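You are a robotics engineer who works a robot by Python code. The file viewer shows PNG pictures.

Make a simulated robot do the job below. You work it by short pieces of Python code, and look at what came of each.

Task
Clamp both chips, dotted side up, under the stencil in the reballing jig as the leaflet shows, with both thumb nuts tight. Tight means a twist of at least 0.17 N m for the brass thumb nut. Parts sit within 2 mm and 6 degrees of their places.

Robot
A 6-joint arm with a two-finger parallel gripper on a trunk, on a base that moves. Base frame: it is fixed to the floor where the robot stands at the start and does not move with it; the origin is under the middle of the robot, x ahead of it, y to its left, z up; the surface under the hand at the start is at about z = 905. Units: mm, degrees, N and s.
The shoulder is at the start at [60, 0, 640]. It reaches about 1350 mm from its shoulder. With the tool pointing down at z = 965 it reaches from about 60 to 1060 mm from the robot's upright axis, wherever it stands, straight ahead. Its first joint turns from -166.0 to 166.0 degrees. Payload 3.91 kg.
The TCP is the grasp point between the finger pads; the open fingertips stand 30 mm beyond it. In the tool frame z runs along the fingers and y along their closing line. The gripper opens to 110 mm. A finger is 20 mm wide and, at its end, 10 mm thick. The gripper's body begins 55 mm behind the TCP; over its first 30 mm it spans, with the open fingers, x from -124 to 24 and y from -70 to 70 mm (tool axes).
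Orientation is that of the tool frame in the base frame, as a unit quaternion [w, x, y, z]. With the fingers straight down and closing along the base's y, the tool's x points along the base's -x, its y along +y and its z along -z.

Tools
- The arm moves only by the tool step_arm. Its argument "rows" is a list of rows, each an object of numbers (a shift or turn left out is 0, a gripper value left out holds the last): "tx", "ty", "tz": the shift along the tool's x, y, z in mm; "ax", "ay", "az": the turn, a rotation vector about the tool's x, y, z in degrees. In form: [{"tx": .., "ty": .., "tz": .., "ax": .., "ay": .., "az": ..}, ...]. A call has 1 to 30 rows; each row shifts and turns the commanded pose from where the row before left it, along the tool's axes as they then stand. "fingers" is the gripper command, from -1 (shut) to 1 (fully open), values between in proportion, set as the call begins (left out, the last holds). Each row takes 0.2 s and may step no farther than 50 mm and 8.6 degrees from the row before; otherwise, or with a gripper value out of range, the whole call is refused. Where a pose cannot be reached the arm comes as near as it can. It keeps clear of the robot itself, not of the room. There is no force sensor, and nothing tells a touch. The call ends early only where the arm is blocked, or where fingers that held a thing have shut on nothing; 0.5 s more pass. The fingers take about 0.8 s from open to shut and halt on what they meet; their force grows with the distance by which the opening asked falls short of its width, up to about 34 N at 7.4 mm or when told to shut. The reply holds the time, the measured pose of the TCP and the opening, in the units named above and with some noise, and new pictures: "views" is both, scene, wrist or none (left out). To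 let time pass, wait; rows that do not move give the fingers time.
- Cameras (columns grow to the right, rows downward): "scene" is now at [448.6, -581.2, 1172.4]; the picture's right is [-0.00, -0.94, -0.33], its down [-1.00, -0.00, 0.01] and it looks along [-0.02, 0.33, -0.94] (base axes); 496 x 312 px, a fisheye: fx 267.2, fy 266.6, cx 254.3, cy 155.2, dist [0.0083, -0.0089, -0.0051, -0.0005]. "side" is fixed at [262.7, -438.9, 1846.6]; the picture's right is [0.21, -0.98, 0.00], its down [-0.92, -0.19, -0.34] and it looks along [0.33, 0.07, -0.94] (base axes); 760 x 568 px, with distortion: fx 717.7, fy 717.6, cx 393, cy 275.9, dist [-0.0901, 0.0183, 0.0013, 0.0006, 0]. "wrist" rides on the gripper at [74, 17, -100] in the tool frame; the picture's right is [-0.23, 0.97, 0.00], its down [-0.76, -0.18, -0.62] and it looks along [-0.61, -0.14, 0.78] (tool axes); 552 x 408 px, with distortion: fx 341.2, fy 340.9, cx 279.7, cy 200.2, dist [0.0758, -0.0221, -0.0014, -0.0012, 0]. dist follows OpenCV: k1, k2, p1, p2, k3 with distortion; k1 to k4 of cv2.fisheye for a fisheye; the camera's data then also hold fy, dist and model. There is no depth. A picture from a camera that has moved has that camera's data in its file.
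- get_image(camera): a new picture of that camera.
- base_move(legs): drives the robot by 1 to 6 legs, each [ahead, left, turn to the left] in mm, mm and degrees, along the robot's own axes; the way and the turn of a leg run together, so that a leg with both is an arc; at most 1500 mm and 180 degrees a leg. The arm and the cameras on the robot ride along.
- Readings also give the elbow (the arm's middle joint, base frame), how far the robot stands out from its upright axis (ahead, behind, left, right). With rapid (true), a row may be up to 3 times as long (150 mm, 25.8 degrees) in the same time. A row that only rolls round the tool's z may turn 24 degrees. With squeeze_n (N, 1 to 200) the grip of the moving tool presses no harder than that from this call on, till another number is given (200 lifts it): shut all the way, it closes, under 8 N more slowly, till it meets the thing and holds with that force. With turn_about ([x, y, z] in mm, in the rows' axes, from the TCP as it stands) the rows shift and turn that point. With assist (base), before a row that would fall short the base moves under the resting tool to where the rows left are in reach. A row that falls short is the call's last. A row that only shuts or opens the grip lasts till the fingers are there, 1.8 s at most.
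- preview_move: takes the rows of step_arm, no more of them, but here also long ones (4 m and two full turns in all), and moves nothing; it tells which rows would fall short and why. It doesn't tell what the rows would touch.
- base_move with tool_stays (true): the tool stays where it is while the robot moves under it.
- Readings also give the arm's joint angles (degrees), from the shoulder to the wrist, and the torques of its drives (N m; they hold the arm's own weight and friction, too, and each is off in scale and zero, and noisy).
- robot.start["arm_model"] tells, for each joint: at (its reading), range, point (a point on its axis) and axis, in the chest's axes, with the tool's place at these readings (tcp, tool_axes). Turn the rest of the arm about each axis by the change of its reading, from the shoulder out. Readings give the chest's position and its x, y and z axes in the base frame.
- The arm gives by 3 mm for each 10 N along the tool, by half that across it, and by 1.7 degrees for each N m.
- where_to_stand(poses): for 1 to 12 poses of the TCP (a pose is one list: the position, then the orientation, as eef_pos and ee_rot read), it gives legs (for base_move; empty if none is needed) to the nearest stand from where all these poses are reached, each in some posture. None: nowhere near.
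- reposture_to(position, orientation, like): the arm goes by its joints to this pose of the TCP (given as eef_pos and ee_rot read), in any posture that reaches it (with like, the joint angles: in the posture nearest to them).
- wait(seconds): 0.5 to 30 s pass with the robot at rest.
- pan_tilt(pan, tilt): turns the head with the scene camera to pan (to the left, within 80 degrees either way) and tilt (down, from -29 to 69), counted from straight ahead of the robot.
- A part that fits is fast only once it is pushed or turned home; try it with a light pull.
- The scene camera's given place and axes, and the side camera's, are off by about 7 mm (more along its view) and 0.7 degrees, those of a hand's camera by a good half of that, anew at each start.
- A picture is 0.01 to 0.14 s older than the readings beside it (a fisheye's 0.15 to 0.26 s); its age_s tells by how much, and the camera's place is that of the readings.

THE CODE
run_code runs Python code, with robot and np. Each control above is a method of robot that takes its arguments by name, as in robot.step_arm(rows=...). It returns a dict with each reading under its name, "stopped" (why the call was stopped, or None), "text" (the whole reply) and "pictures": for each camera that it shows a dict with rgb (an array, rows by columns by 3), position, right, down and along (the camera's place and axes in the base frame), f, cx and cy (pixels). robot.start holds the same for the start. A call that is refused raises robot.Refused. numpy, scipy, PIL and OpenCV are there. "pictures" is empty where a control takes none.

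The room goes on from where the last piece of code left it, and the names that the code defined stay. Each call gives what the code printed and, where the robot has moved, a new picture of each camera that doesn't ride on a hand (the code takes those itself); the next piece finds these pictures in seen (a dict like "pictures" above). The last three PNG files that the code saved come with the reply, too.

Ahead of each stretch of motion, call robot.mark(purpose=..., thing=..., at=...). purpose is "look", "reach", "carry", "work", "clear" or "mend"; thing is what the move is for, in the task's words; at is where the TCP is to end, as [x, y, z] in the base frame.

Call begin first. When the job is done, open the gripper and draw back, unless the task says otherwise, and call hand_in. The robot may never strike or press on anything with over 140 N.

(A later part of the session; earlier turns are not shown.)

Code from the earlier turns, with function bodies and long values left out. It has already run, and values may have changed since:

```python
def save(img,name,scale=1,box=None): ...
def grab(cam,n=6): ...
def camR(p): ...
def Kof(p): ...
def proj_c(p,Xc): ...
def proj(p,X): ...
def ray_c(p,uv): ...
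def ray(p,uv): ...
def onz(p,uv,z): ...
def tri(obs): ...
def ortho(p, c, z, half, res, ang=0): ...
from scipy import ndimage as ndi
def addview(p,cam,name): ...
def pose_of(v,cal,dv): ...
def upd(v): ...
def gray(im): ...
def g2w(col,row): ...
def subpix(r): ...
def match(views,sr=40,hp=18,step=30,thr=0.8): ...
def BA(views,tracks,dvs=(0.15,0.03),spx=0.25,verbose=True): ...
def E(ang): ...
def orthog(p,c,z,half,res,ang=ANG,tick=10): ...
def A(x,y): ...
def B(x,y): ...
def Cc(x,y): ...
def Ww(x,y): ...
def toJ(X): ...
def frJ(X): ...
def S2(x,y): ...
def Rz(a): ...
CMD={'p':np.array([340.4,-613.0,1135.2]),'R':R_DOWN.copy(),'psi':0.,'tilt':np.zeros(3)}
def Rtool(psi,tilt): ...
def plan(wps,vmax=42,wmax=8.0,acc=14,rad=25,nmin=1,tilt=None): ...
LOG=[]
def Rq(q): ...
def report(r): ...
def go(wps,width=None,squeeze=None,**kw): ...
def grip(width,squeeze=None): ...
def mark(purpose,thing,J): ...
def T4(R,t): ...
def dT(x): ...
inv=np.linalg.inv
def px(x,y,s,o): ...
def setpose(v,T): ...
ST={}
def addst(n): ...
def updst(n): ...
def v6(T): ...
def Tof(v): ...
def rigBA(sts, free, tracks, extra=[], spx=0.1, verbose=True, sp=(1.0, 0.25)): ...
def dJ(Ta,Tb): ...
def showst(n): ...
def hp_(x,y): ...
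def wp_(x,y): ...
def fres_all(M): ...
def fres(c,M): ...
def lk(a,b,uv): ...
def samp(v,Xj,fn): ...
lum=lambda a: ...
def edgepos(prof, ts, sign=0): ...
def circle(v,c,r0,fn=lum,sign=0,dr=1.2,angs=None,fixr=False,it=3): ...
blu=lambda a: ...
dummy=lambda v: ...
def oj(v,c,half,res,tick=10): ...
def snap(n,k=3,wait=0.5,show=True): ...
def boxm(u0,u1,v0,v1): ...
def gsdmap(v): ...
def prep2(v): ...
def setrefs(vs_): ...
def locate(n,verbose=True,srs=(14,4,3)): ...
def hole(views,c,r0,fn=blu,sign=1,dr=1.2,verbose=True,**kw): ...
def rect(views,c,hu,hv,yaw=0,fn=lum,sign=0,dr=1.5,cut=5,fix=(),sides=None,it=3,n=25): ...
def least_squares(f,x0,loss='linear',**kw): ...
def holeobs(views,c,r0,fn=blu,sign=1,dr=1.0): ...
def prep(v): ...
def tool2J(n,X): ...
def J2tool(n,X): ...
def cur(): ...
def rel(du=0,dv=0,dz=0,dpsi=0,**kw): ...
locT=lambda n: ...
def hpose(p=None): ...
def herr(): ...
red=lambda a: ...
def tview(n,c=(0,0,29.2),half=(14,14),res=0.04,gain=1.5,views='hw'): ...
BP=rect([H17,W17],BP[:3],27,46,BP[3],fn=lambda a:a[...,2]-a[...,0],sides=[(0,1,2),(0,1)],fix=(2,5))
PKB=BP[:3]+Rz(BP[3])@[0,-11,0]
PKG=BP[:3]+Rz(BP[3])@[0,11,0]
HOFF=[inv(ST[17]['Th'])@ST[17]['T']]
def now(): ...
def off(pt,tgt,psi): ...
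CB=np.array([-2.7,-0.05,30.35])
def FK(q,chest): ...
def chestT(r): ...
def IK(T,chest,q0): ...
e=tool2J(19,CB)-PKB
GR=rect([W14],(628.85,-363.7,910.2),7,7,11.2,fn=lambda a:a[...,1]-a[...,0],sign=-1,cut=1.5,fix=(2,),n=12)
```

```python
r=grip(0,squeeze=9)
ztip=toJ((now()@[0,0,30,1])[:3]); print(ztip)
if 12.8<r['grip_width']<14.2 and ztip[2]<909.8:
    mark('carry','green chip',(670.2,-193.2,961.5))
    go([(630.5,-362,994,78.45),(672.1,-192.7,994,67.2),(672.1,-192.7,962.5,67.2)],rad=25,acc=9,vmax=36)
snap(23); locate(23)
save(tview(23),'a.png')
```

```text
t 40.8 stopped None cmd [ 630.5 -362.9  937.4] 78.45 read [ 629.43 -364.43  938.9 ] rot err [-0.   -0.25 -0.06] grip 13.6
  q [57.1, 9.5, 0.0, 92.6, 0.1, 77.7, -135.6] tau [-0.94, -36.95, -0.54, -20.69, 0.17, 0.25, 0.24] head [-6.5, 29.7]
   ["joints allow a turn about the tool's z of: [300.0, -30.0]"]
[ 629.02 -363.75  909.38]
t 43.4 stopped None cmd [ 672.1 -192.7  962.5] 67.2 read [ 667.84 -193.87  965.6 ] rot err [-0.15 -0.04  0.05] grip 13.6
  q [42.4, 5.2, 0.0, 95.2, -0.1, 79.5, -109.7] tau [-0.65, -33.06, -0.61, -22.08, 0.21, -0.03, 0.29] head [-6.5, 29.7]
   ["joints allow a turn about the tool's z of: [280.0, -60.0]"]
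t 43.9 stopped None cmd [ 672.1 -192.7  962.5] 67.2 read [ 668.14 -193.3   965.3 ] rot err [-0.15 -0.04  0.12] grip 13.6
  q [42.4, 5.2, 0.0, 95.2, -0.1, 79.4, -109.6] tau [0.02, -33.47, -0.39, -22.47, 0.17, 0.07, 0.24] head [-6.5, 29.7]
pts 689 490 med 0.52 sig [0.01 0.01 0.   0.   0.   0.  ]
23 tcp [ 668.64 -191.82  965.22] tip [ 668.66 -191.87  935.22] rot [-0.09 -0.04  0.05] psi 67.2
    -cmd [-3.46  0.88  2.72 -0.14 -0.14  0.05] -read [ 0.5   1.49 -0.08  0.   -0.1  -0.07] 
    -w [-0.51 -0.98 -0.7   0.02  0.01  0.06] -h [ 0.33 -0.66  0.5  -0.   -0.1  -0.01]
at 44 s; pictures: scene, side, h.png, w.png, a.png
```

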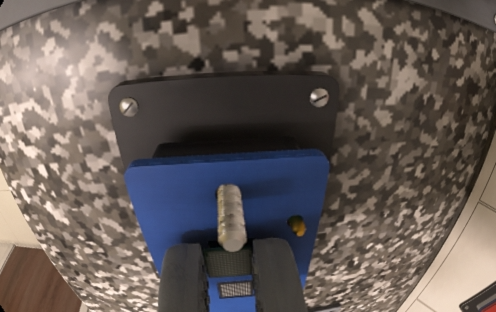

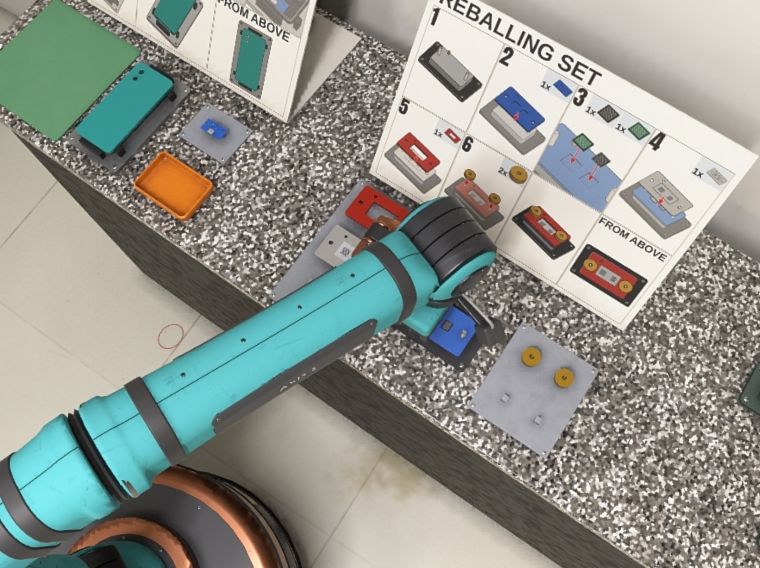

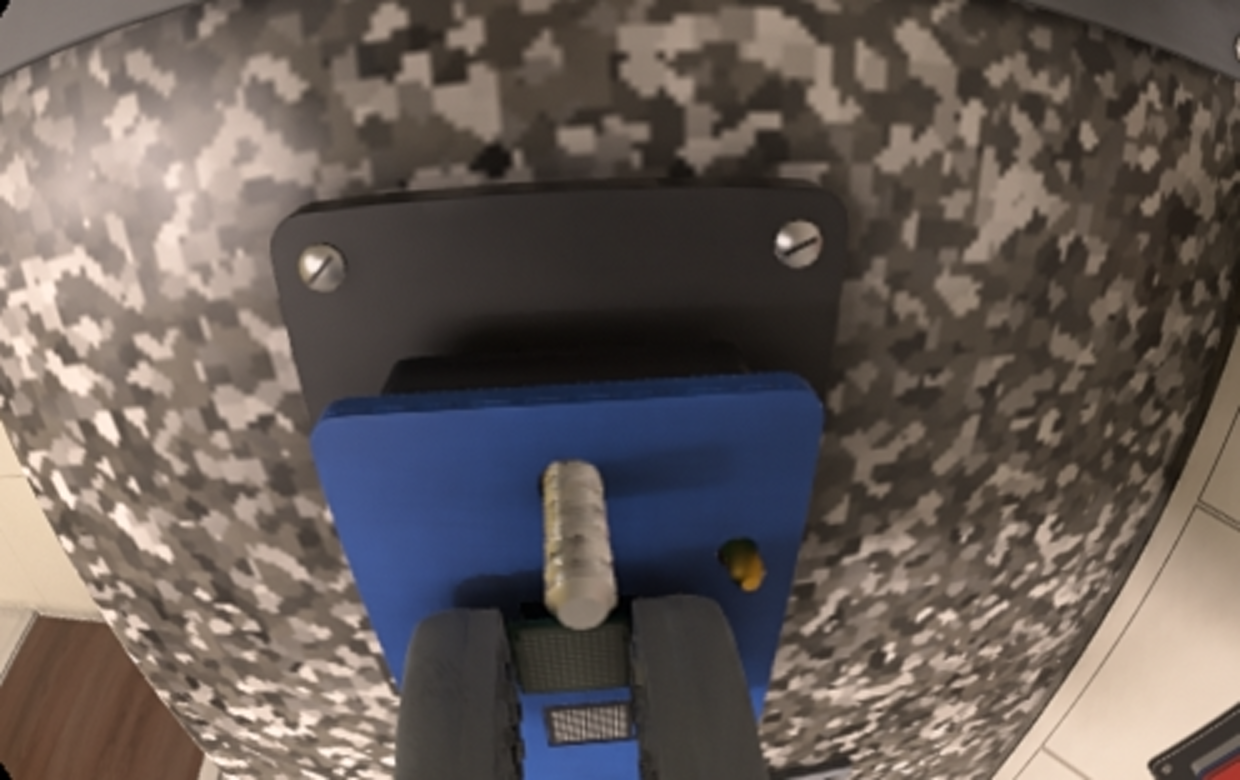

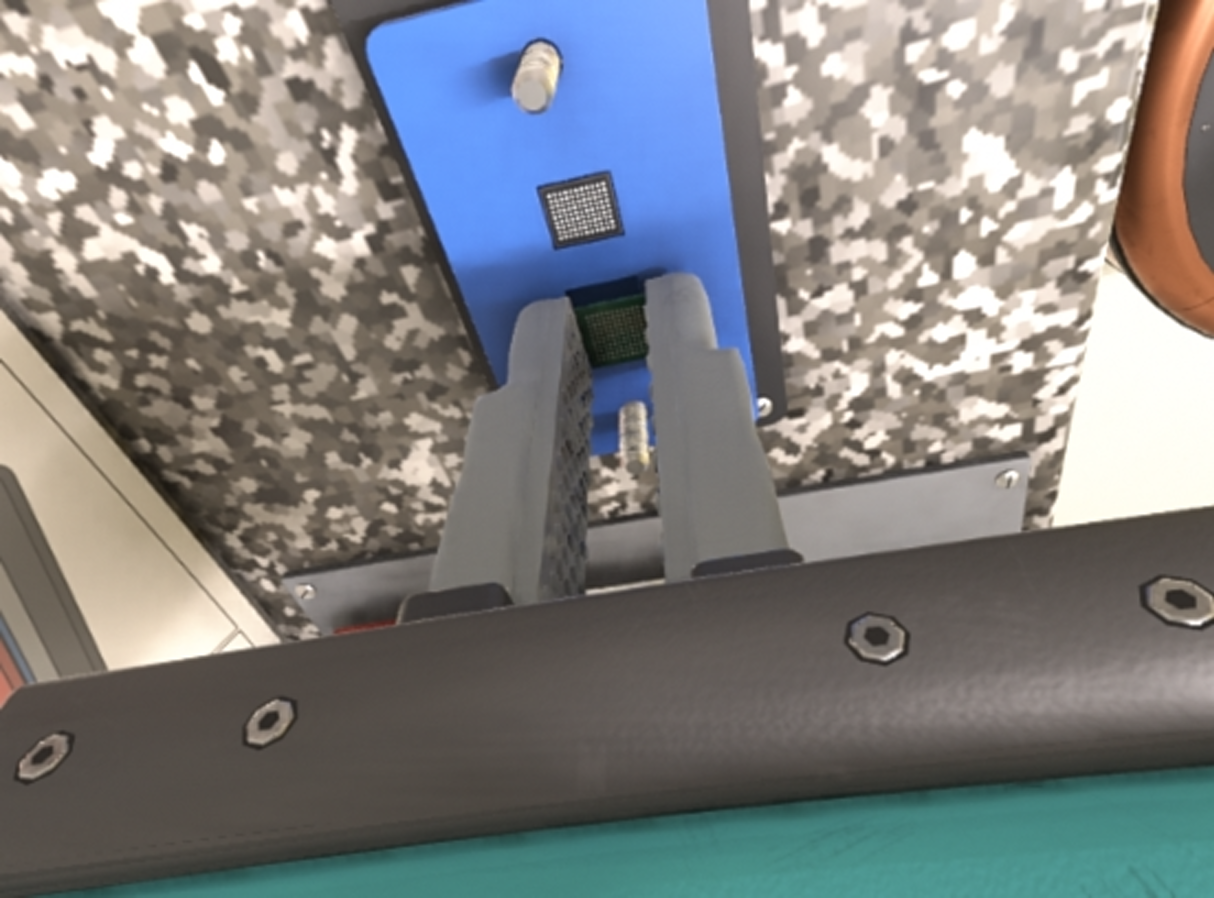

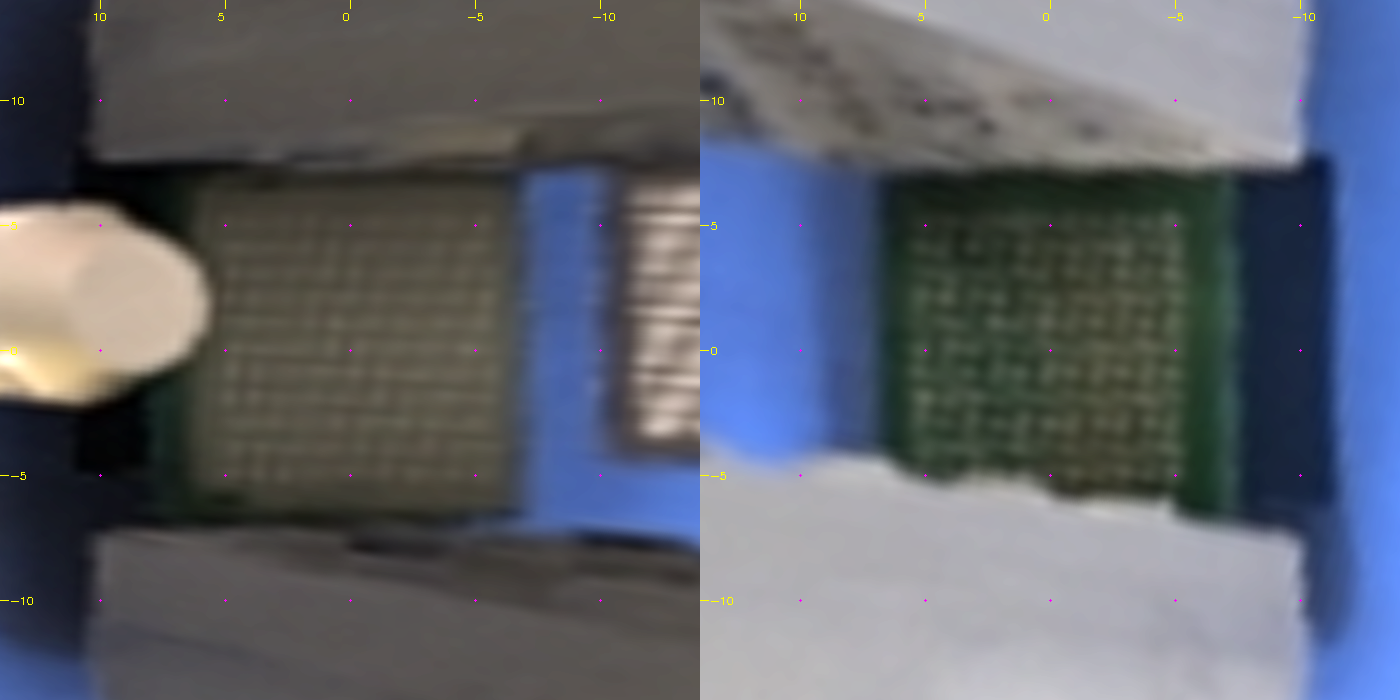

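```python
b=rect([H23,W23],BP[:3],27,46,BP[3],fn=lambda a:a[...,2]-a[...,0],sides=[(0,1),(0,1)],fix=(1,2,5))
HOFF[0]=inv(ST[23]['Th'])@ST[23]['T']
CG=np.array([0,-0.1,30.35])
def trim(d):
    rows,new=plan([cur()+np.r_[d,np.zeros(4-len(d))]]); r=robot.step_arm(rows=rows+[{'tz':0.}]*2); CMD.update(new); LOG.append((dict(CMD),r))
    print('step',np.array(d),'t',r['time_s'],r['stopped'],'tau',r['joint torques'],'err',dJ(now(),T4(CMD['R'],CMD['p']))[:3]); return r
print(off(CG,PKG,67.17))
trim([0.5,-0.8,-1.9]); e=off(CG,PKG,67.17); print(e)
robot.wait(seconds=0.5); print(off(CG,PKG,67.17))
save(np.hstack([oj(v,PKB,(14,10),0.04,5) for v in (H23,W23)]),'a.png')
```

```text
rect [ 670.3  -204.47  931.1     0.25   27.04   46.  ] med 0.041 69
[-1.47  1.6   3.77  0.08]
step [ 0.5 -0.8 -1.9] t 44.6 None tau [0.07, -34.02, -0.85, -22.7, 0.15, -0.01, 0.24] err [-2.66  0.17  2.12]
[-0.17  0.09  1.27  0.08]
[-0.17  0.08  1.27  0.07]
at 45 s; pictures: scene, side, a.png
```

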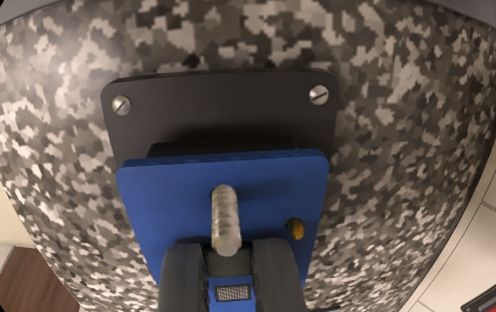

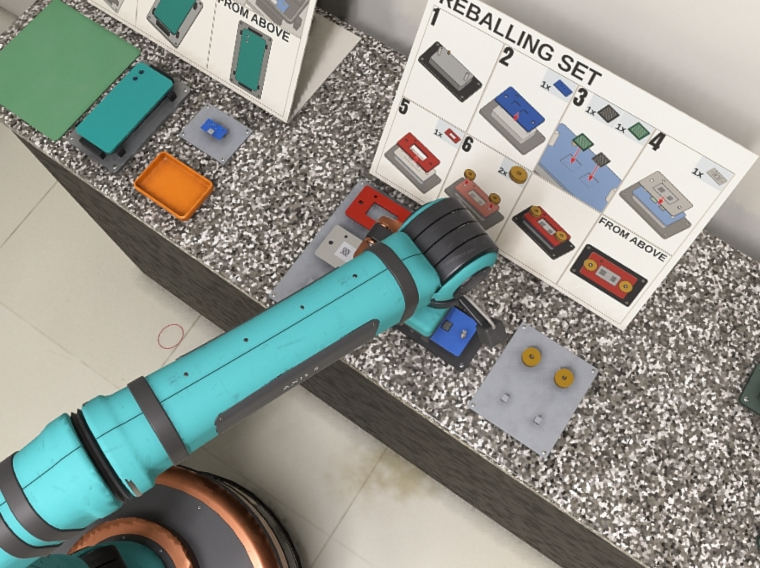

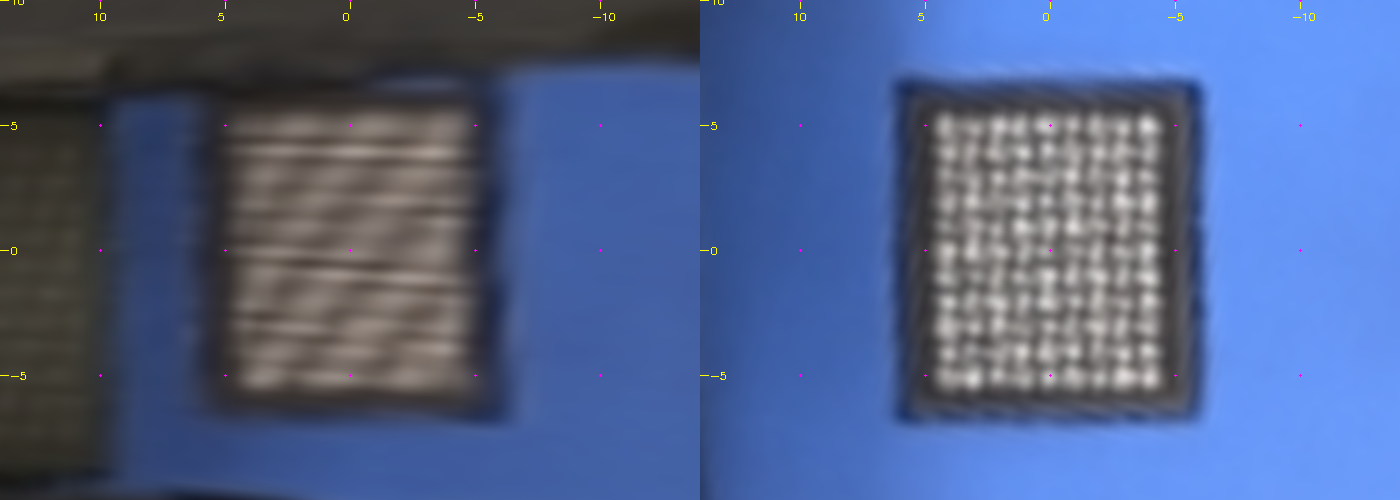

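```python
trim([0,0,-0.8]); e=off(CG,PKG,67.17); print(e)
```

```text
step [ 0.   0.  -0.8] t 45.8 None tau [-0.68, -33.25, -0.51, -22.06, 0.24, 0.02, 0.25] err [-2.45  0.69  2.42]
[0.04 0.6  0.77 0.07]
at 46 s; pictures: scene, side
```

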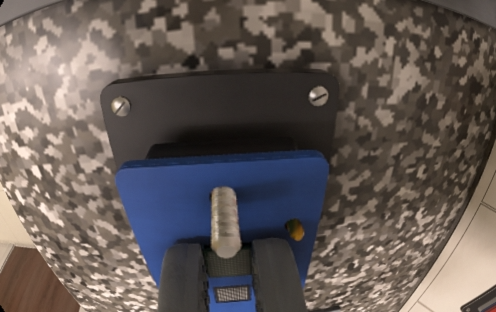

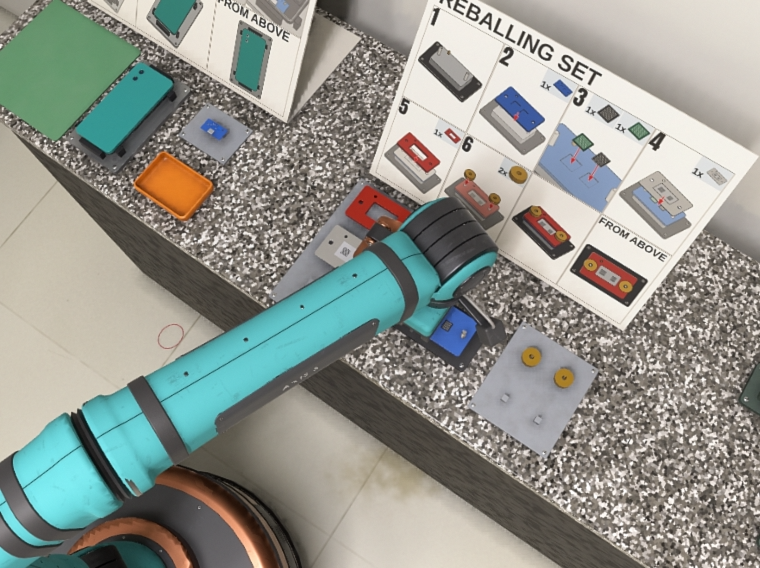

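```python
trim([-0.05,-0.35,-0.3]); e=off(CG,PKG,67.17); print(e)
robot.wait(seconds=0.5); print(off(CG,PKG,67.17))
```

```text
step [-0.05 -0.35 -0.3 ] t 46.5 None tau [-0.23, -33.46, -0.68, -22.16, 0.14, 0.01, 0.27] err [-2.07  0.53  2.22]
[0.37 0.1  0.27 0.07]
[0.37 0.09 0.27 0.08]
at 47 s; pictures: scene, side
```

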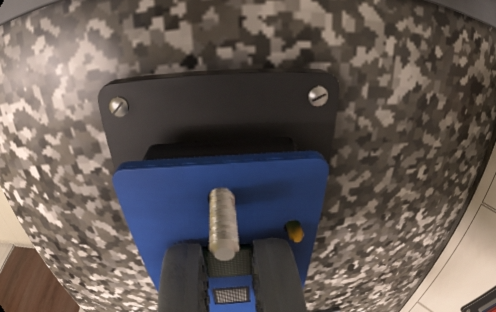

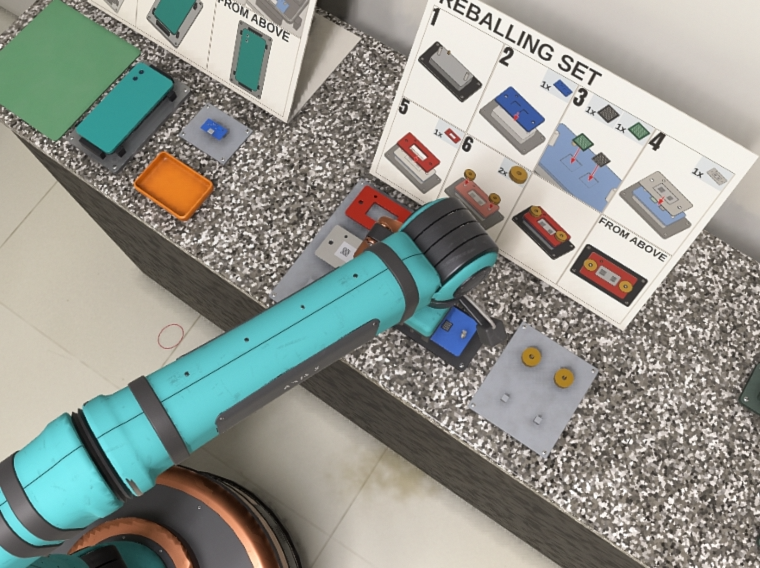

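```python
trim([-0.27,-0.03,0]); e=off(CG,PKG,67.17); print(e)
locT(24); e=tool2J(24,CG)-PKG; print(e)
```

```text
step [-0.27 -0.03  0.  ] t 47.7 None tau [0.07, -33.18, -0.03, -22.33, 0.21, 0.05, 0.21] err [-1.8   0.56  2.22]
[0.37 0.09 0.27 0.08]
t 48.2 stopped None cmd [ 672.28 -193.88  959.5 ] 67.2 read [ 670.59 -192.92  960.9 ] rot err [-0.15 -0.04  0.12] grip 13.6
  q [42.4, 5.5, 0.0, 95.3, -0.1, 79.1, -109.7] tau [-0.42, -33.8, -0.6, -22.2, 0.12, 0.1, 0.2] head [-6.5, 29.7]
pts 656 487 med 0.52 sig [0.01 0.01 0.   0.   0.   0.  ]
24 tcp [ 670.41 -193.31  961.71] tip [ 670.43 -193.36  931.71] rot [-0.09 -0.04  0.05] psi 67.2
    -cmd [-1.87  0.57  2.21 -0.14 -0.14  0.05] -read [-0.18 -0.39  0.81  0.   -0.1  -0.07] 
    -w [ 1.39 -1.21  0.46 -0.02 -0.1  -0.  ] -h [ 0.26 -0.65  0.49  0.   -0.1  -0.01]
[0.3  0.11 0.26]
at 48 s; pictures: scene, side
```

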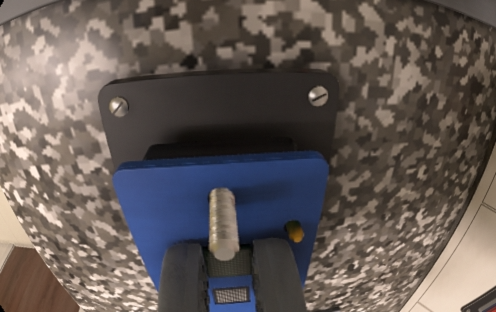

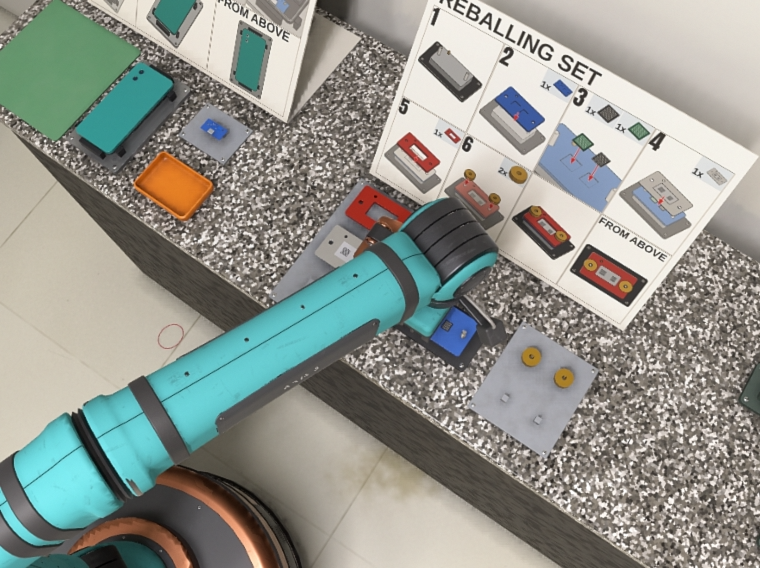

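```python
HOFF[0]=inv(ST[24]['Th'])@ST[24]['T']
trim([-0.2,0.02,0]); robot.wait(seconds=0.5); e=off(CG,PKG,67.17); print(e)
if np.abs(e[:2]).max()<0.24:
    mark('clear','green chip',(670.3,-193.4,990))
    grip(19)
    snap(25); locate(25,srs=(8,3))
    save(np.vstack([tview(24,half=(14,10)),np.hstack([np.clip(oj(v,PKG,(14,10),0.04,5)*1.5,0,255).astype(np.uint8) for v in (H25,W25)])]),'a.png')
```

```text
step [-0.2   0.02  0.  ] t 48.9 None tau [-0.31, -33.43, -0.5, -22.6, 0.16, 0.03, 0.24] err [-1.67  0.55  2.2 ]
[0.3  0.11 0.25 0.08]
at 49 s; pictures: scene, side
```

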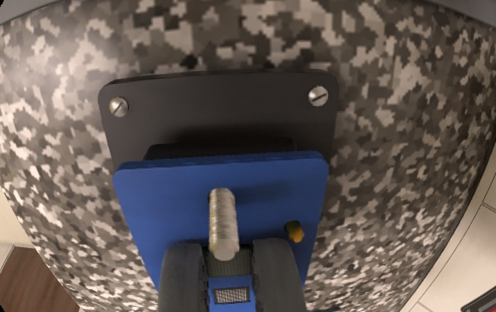

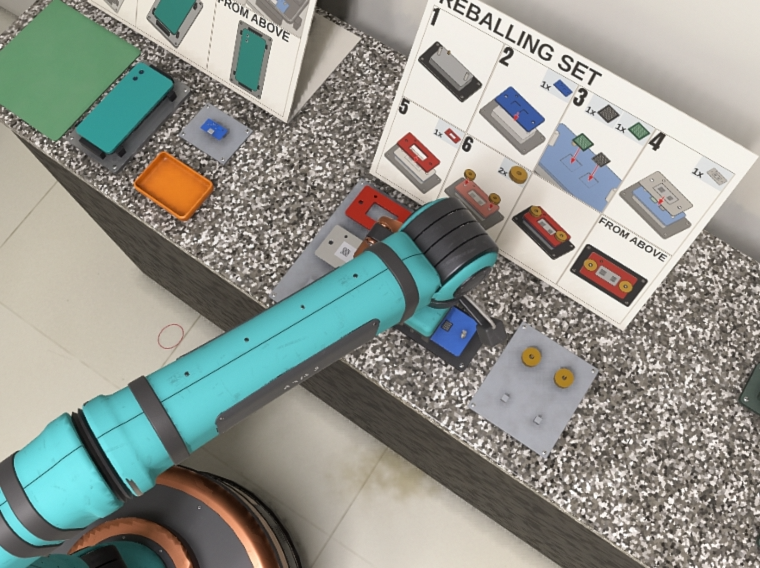

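```python
def enh(im,g=0.55): return (255*(im/255.)**g).astype(np.uint8)
zc=tool2J(24,[0,0,29.15])[2]
save(np.vstack([np.hstack([enh(oj(v,np.r_[PKG[:2],z],(12,10),0.035,5)) for v in (H24,W24)]) for z in (931.1,zc)]),'a.png')
us=np.arange(-8,8.01,0.05)
for v,n in ((H24,24),(H23,23),(W24,24)):
    X=np.array([[tool2J(n,[x,y,29.15]) for x in np.arange(0,5,0.2)] for y in us]); pr=samp(v,X,lum).mean(1); pr-=ndi.gaussian_filter1d(pr,14)
    m=np.abs(us)<4.5; best=max((abs(np.sum(pr[m]*np.exp(2j*np.pi*us[m]/p))),p) for p in np.arange(0.9,1.1,0.005)); p=best[1]
    print(v['name'],p,np.angle(np.sum(pr[m]*np.exp(2j*np.pi*us[m]/p)))/2/np.pi*p)
for v,n in ((H19,19),(W19,19)):
    X=np.array([[tool2J(n,[x,y,29.15]) for x in np.arange(-6,0,0.2)] for y in us]); pr=samp(v,X,lum).mean(1); pr-=ndi.gaussian_filter1d(pr,14)
    m=np.abs(us)<3.5; print(v['name'],np.angle(np.sum(pr[m]*np.exp(2j*np.pi*us[m])))/2/np.pi)
for v in (H20,W23,W24):
    X=np.array([[PKB+[y,x,0] for x in np.arange(-3,4,0.2)] for y in us]); pr=samp(v,X,lum).mean(1); pr-=ndi.gaussian_filter1d(pr,14)
    print(v['name'],'black u',np.angle(np.sum(pr[m]*np.exp(2j*np.pi*us[m])))/2/np.pi)
```

```text
H24 1.0050000000000001 -0.09529172256431806
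H23 1.0050000000000001 -0.09737868588032964
W24 1.0050000000000001 -0.09021367087716352
H19 -0.12452277320054919
W19 -0.09731294319406585
H20 black u -0.04763003197877825
W23 black u -0.05874732144090053
W24 black u -0.060762639612680615
at 49 s; pictures: a.png
```

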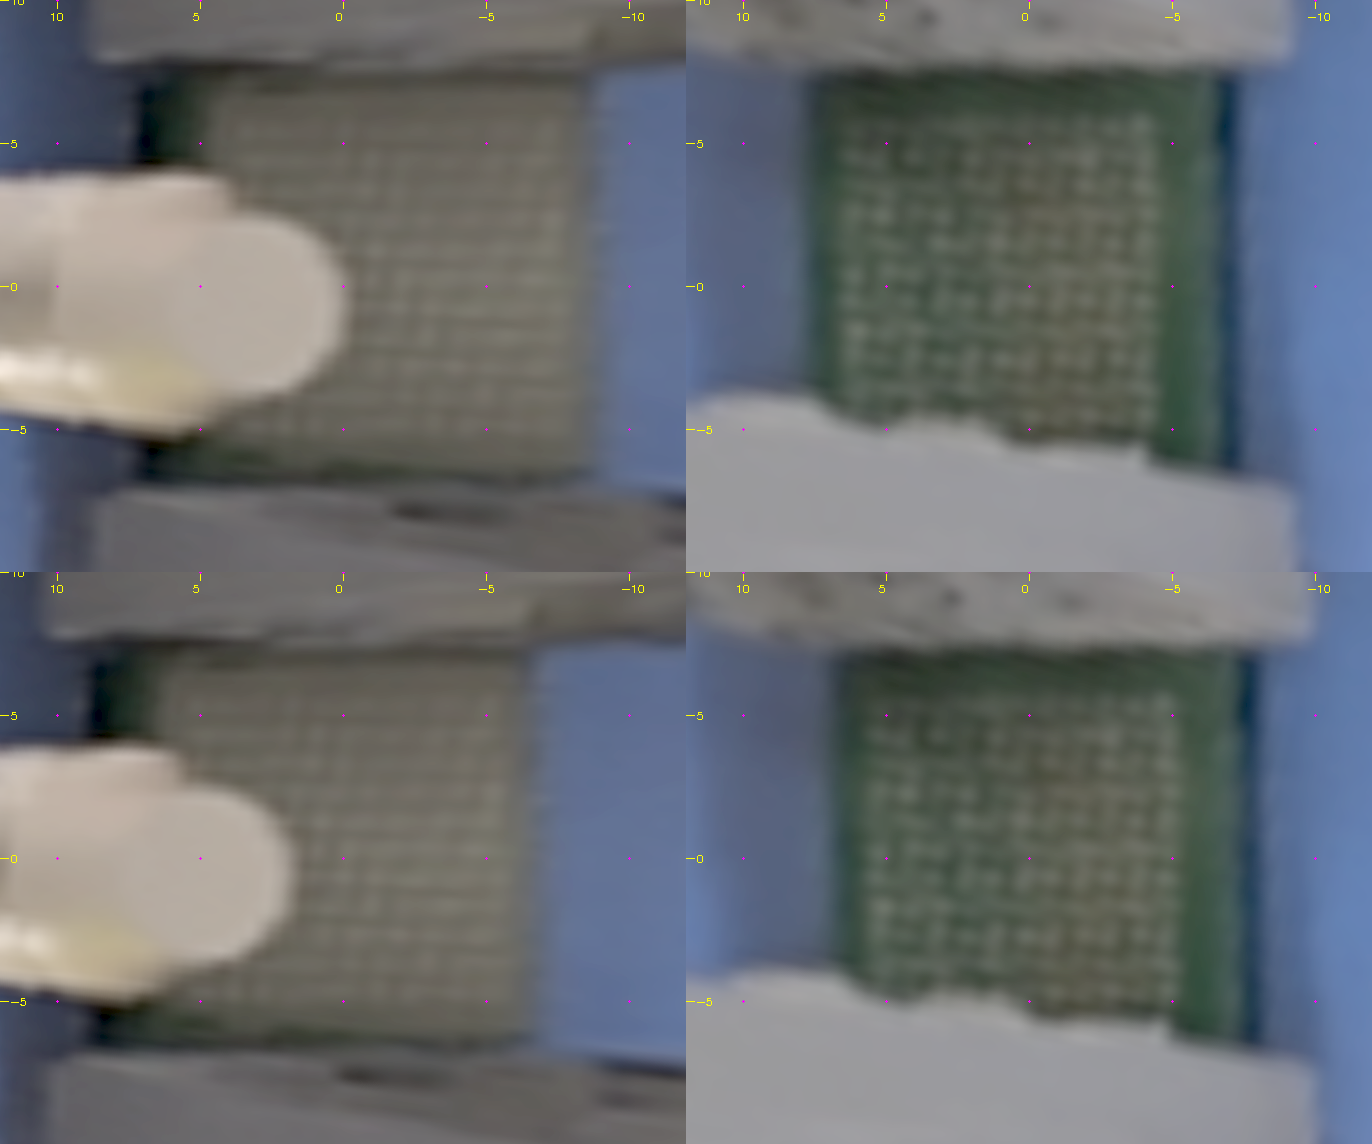

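```python
def tryrelease(d):
    trim(d); robot.wait(seconds=0.5); e=off(CG,PKG,67.17); print(e)
    if np.abs(e[:2]).max()<0.26:
        mark('clear','green chip',(670.3,-193.4,990))
        grip(19)
        snap(25); locate(25,srs=(8,3))
        save(np.hstack([enh(oj(v,PKG,(14,10),0.04,5)) for v in (H25,W25)]),'a.png')
tryrelease([-0.22,0.04,0])
```

```text
step [-0.22  0.04  0.  ] t 50.1 None tau [-0.28, -33.72, -0.51, -22.11, 0.12, 0.04, 0.22] err [-1.46  0.51  2.2 ]
[0.29 0.11 0.25 0.07]
at 51 s; pictures: scene, side
```

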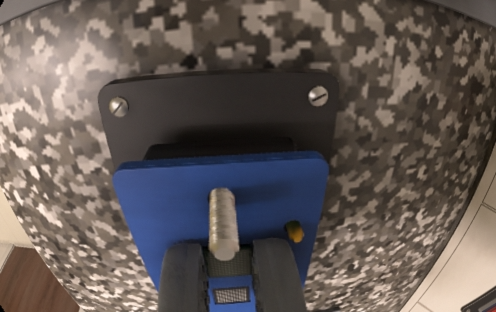

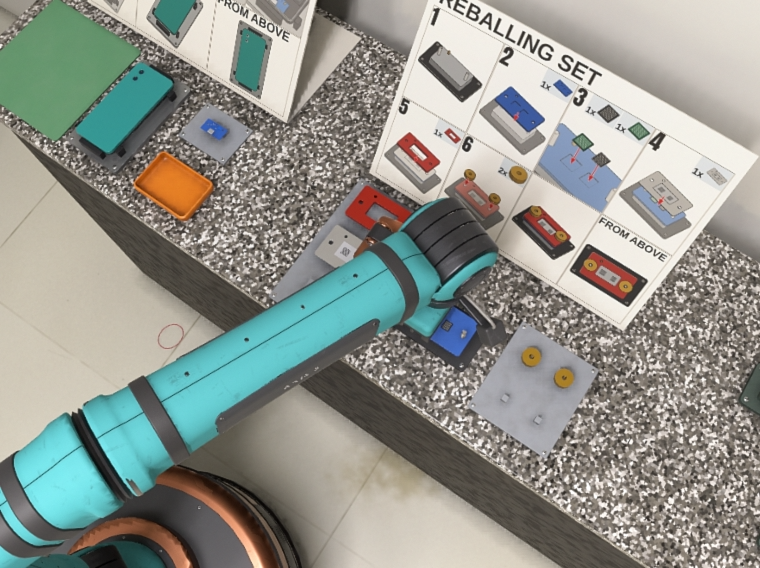

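```python
mark('clear','green chip',(670.3,-193.4,990))
grip(19)
snap(25); locate(25,srs=(8,3))
save(np.hstack([enh(oj(v,PKG,(14,10),0.04,5)) for v in (H25,W25)]),'a.png')
```

```text
t 51.2 stopped None cmd [ 671.86 -193.82  959.5 ] 67.2 read [ 671.6  -193.25  961.7 ] rot err [-0.15 -0.04  0.12] grip 19.4
  q [42.5, 5.4, 0.0, 95.3, -0.1, 79.2, -109.7] tau [-0.57, -32.9, -0.7, -21.9, 0.16, 0.01, 0.23] head [-6.5, 29.7]
   ["joints allow a turn about the tool's z of: [280.0, -60.0]"]
t 51.7 stopped None cmd [ 671.86 -193.82  959.5 ] 67.2 read [ 670.81 -193.69  962.  ] rot err [-0.18  0.12  0.12] grip 19.4
  q [42.4, 5.5, 0.0, 95.3, -0.1, 79.2, -109.7] tau [-0.04, -33.81, -0.44, -22.49, 0.13, 0.04, 0.24] head [-6.5, 29.7]
pts 638 484 med 0.54 sig [0.01 0.01 0.   0.   0.01 0.  ]
25 tcp [ 670.13 -193.2   961.49] tip [ 670.11 -193.24  931.49] rot [-0.07  0.04  0.04] psi 67.2
    -cmd [-1.73  0.62  1.99 -0.12 -0.06  0.04] -read [-0.68  0.49 -0.51  0.06 -0.18 -0.07] 
    -w [ 1.37 -1.2   0.53 -0.02 -0.1  -0.  ] -h [ 0.28 -0.66  0.48  0.   -0.1  -0.01]
at 52 s; pictures: scene, side, h.png, w.png, a.png
```

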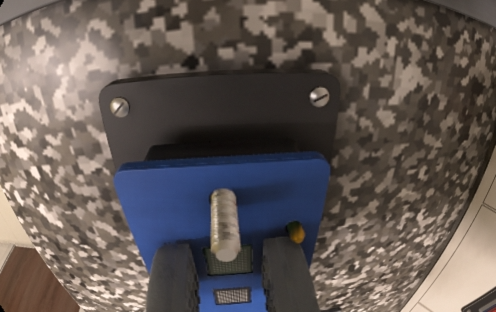

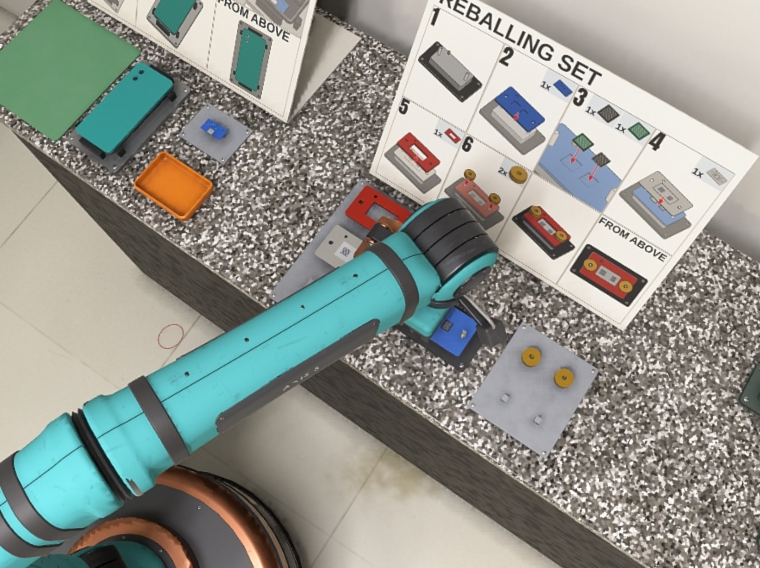

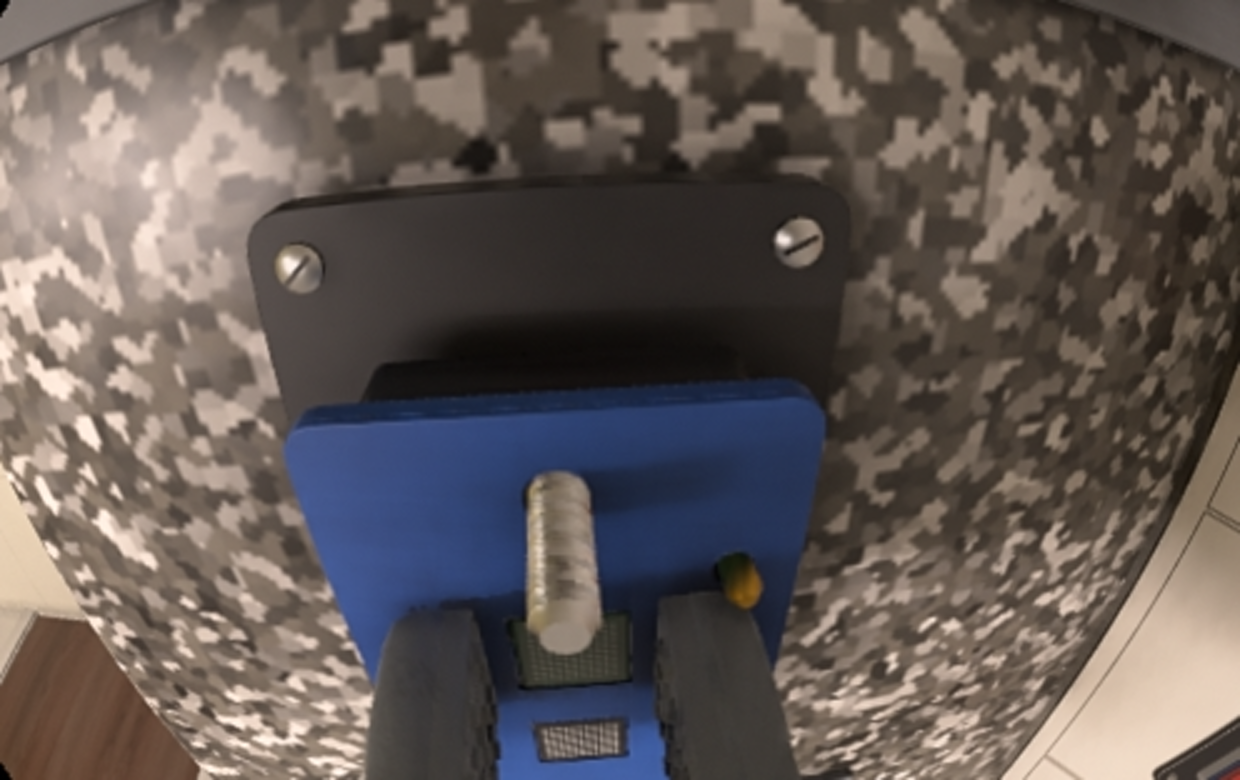

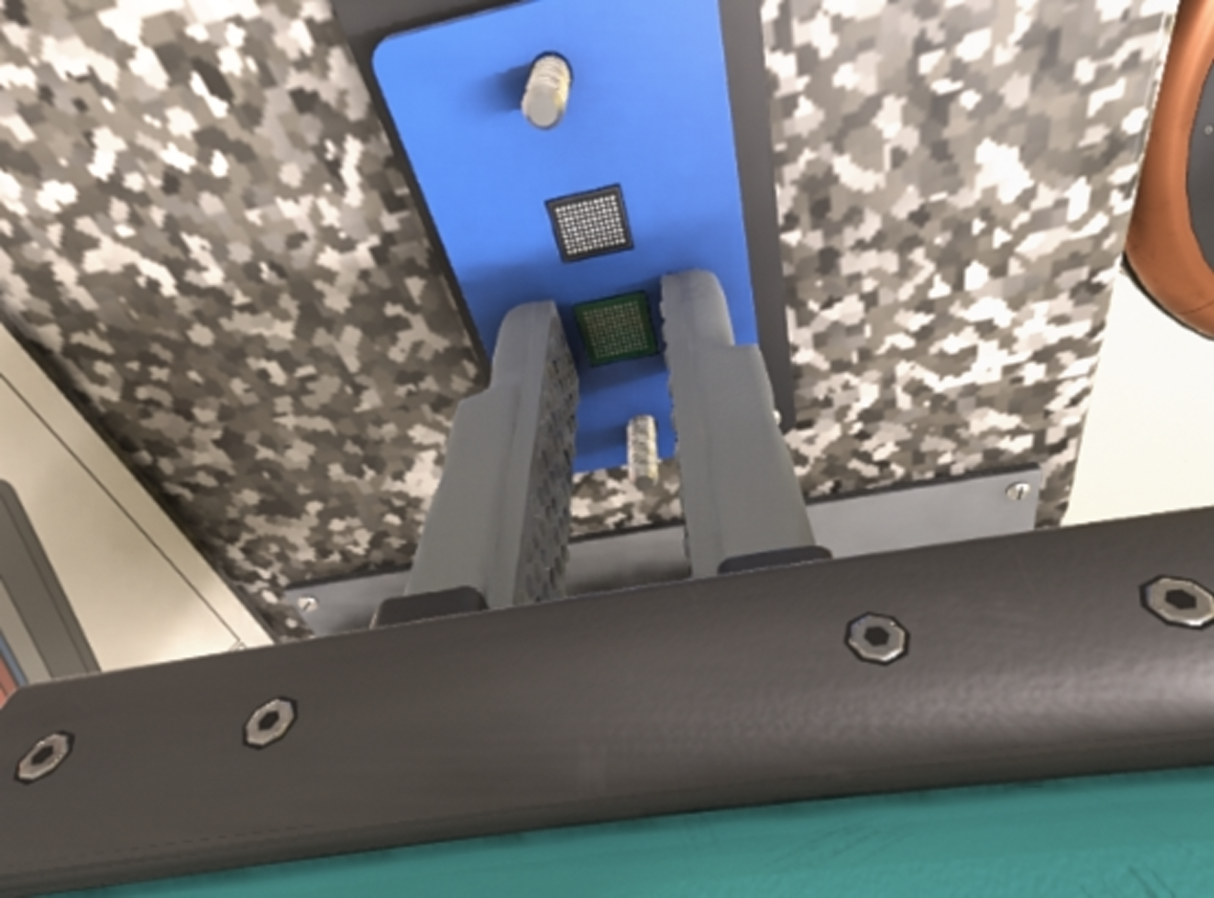

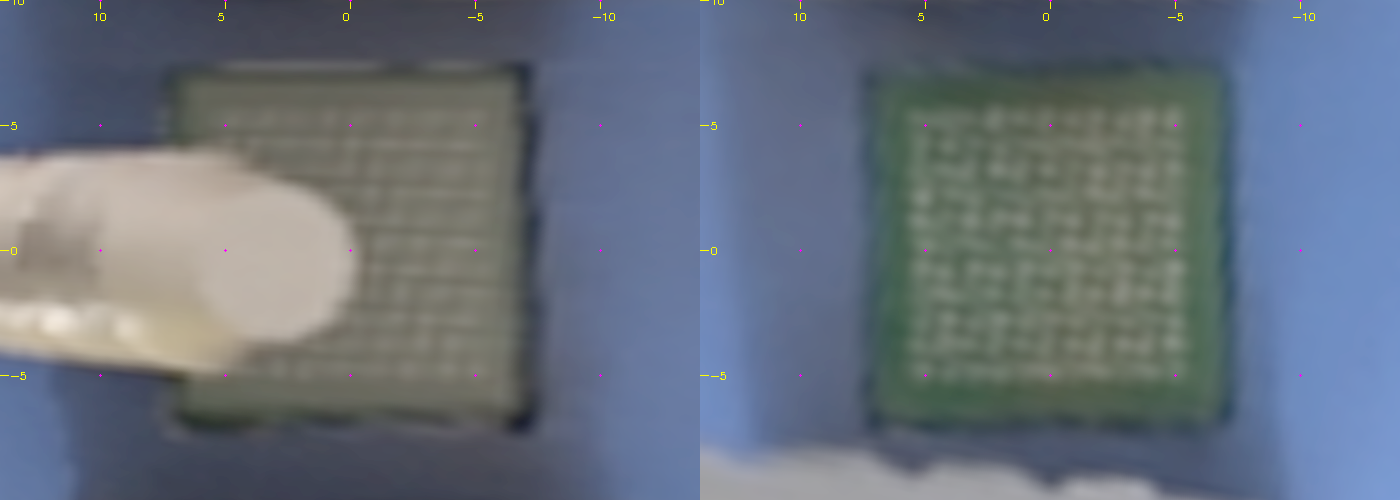

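```python
mark('reach','stencil',(682.1,-52.2,947))
go([(671.9,-197,996,67.2),(684,-52.2,996,67.2),(684,-52.2,960,67.2)],width=62,rad=28,acc=9,vmax=36)
snap(26); locate(26)
SP=rect([H26,W26],(682.14,-52.15,918.75),27,46,0.19,sign=-1,sides=[(0,1,2),(0,1,2,3)])
sA=hole([H26,W26],(682.02,-16.17,918.75),3.2,lum,1); sB=hole([H26,W26],(682.26,-88.12,918.75),3.2,red,1)
rA=hole([H26,W26],(754,-16,924),3.2,red,1,dr=2)
```

```text
t 54.0 stopped None cmd [684.  -52.2 960. ] 67.2 read [681.44 -51.86 962.2 ] rot err [-0.12  0.22  0.12] grip 62.0
  q [29.9, 3.5, 0.0, 97.5, 0.0, 79.1, -97.1] tau [0.18, -32.02, -0.42, -22.37, 0.27, 0.03, 0.2] head [-6.5, 29.7]
   ["joints allow a turn about the tool's z of: [270.0, -70.0]"]
t 54.5 stopped None cmd [684.  -52.2 960. ] 67.2 read [681.25 -51.94 962.1 ] rot err [-0.12  0.22  0.12] grip 62.0
  q [29.9, 3.5, 0.0, 97.5, 0.0, 79.0, -97.2] tau [0.49, -31.48, -0.56, -22.84, 0.16, 0.02, 0.18] head [-6.5, 29.7]
pts 40 150 med 0.4 sig [0.05 0.03 0.01 0.02 0.02 0.01]
26 tcp [681.88 -51.93 962.13] tip [681.79 -51.95 932.13] rot [-0.04  0.17  0.08] psi 67.2
    -cmd [-2.12  0.27  2.13 -0.09  0.07  0.08] -read [ 0.63  0.02  0.03  0.02 -0.15 -0.04] 
    -w [ 0.39 -1.41 -0.6  -0.01 -0.14  0.01] -h [ 0.56 -0.65  0.44 -0.02 -0.09  0.02]
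  rect [682.24 -52.14 918.74   0.12  27.    46.01] med 0.045 159
  hole [682.11 -16.17 918.71] [(3.15, 0.033), (3.06, 0.041)] [array([-0.1, -0. ]), array([-0.,  0.])]
  hole [682.3  -88.13 918.69] [(3.24, 0.048), (3.18, 0.028)] [array([0.1, 0. ]), array([ 0.1, -0. ])]
  hole [754.73 -16.23 923.61] [(3.22, 0.037), (3.09, 0.266)] [array([0.2, 0. ]), array([ 0.1, -0.1])]
at 54 s; pictures: scene, side, h.png, w.png
```

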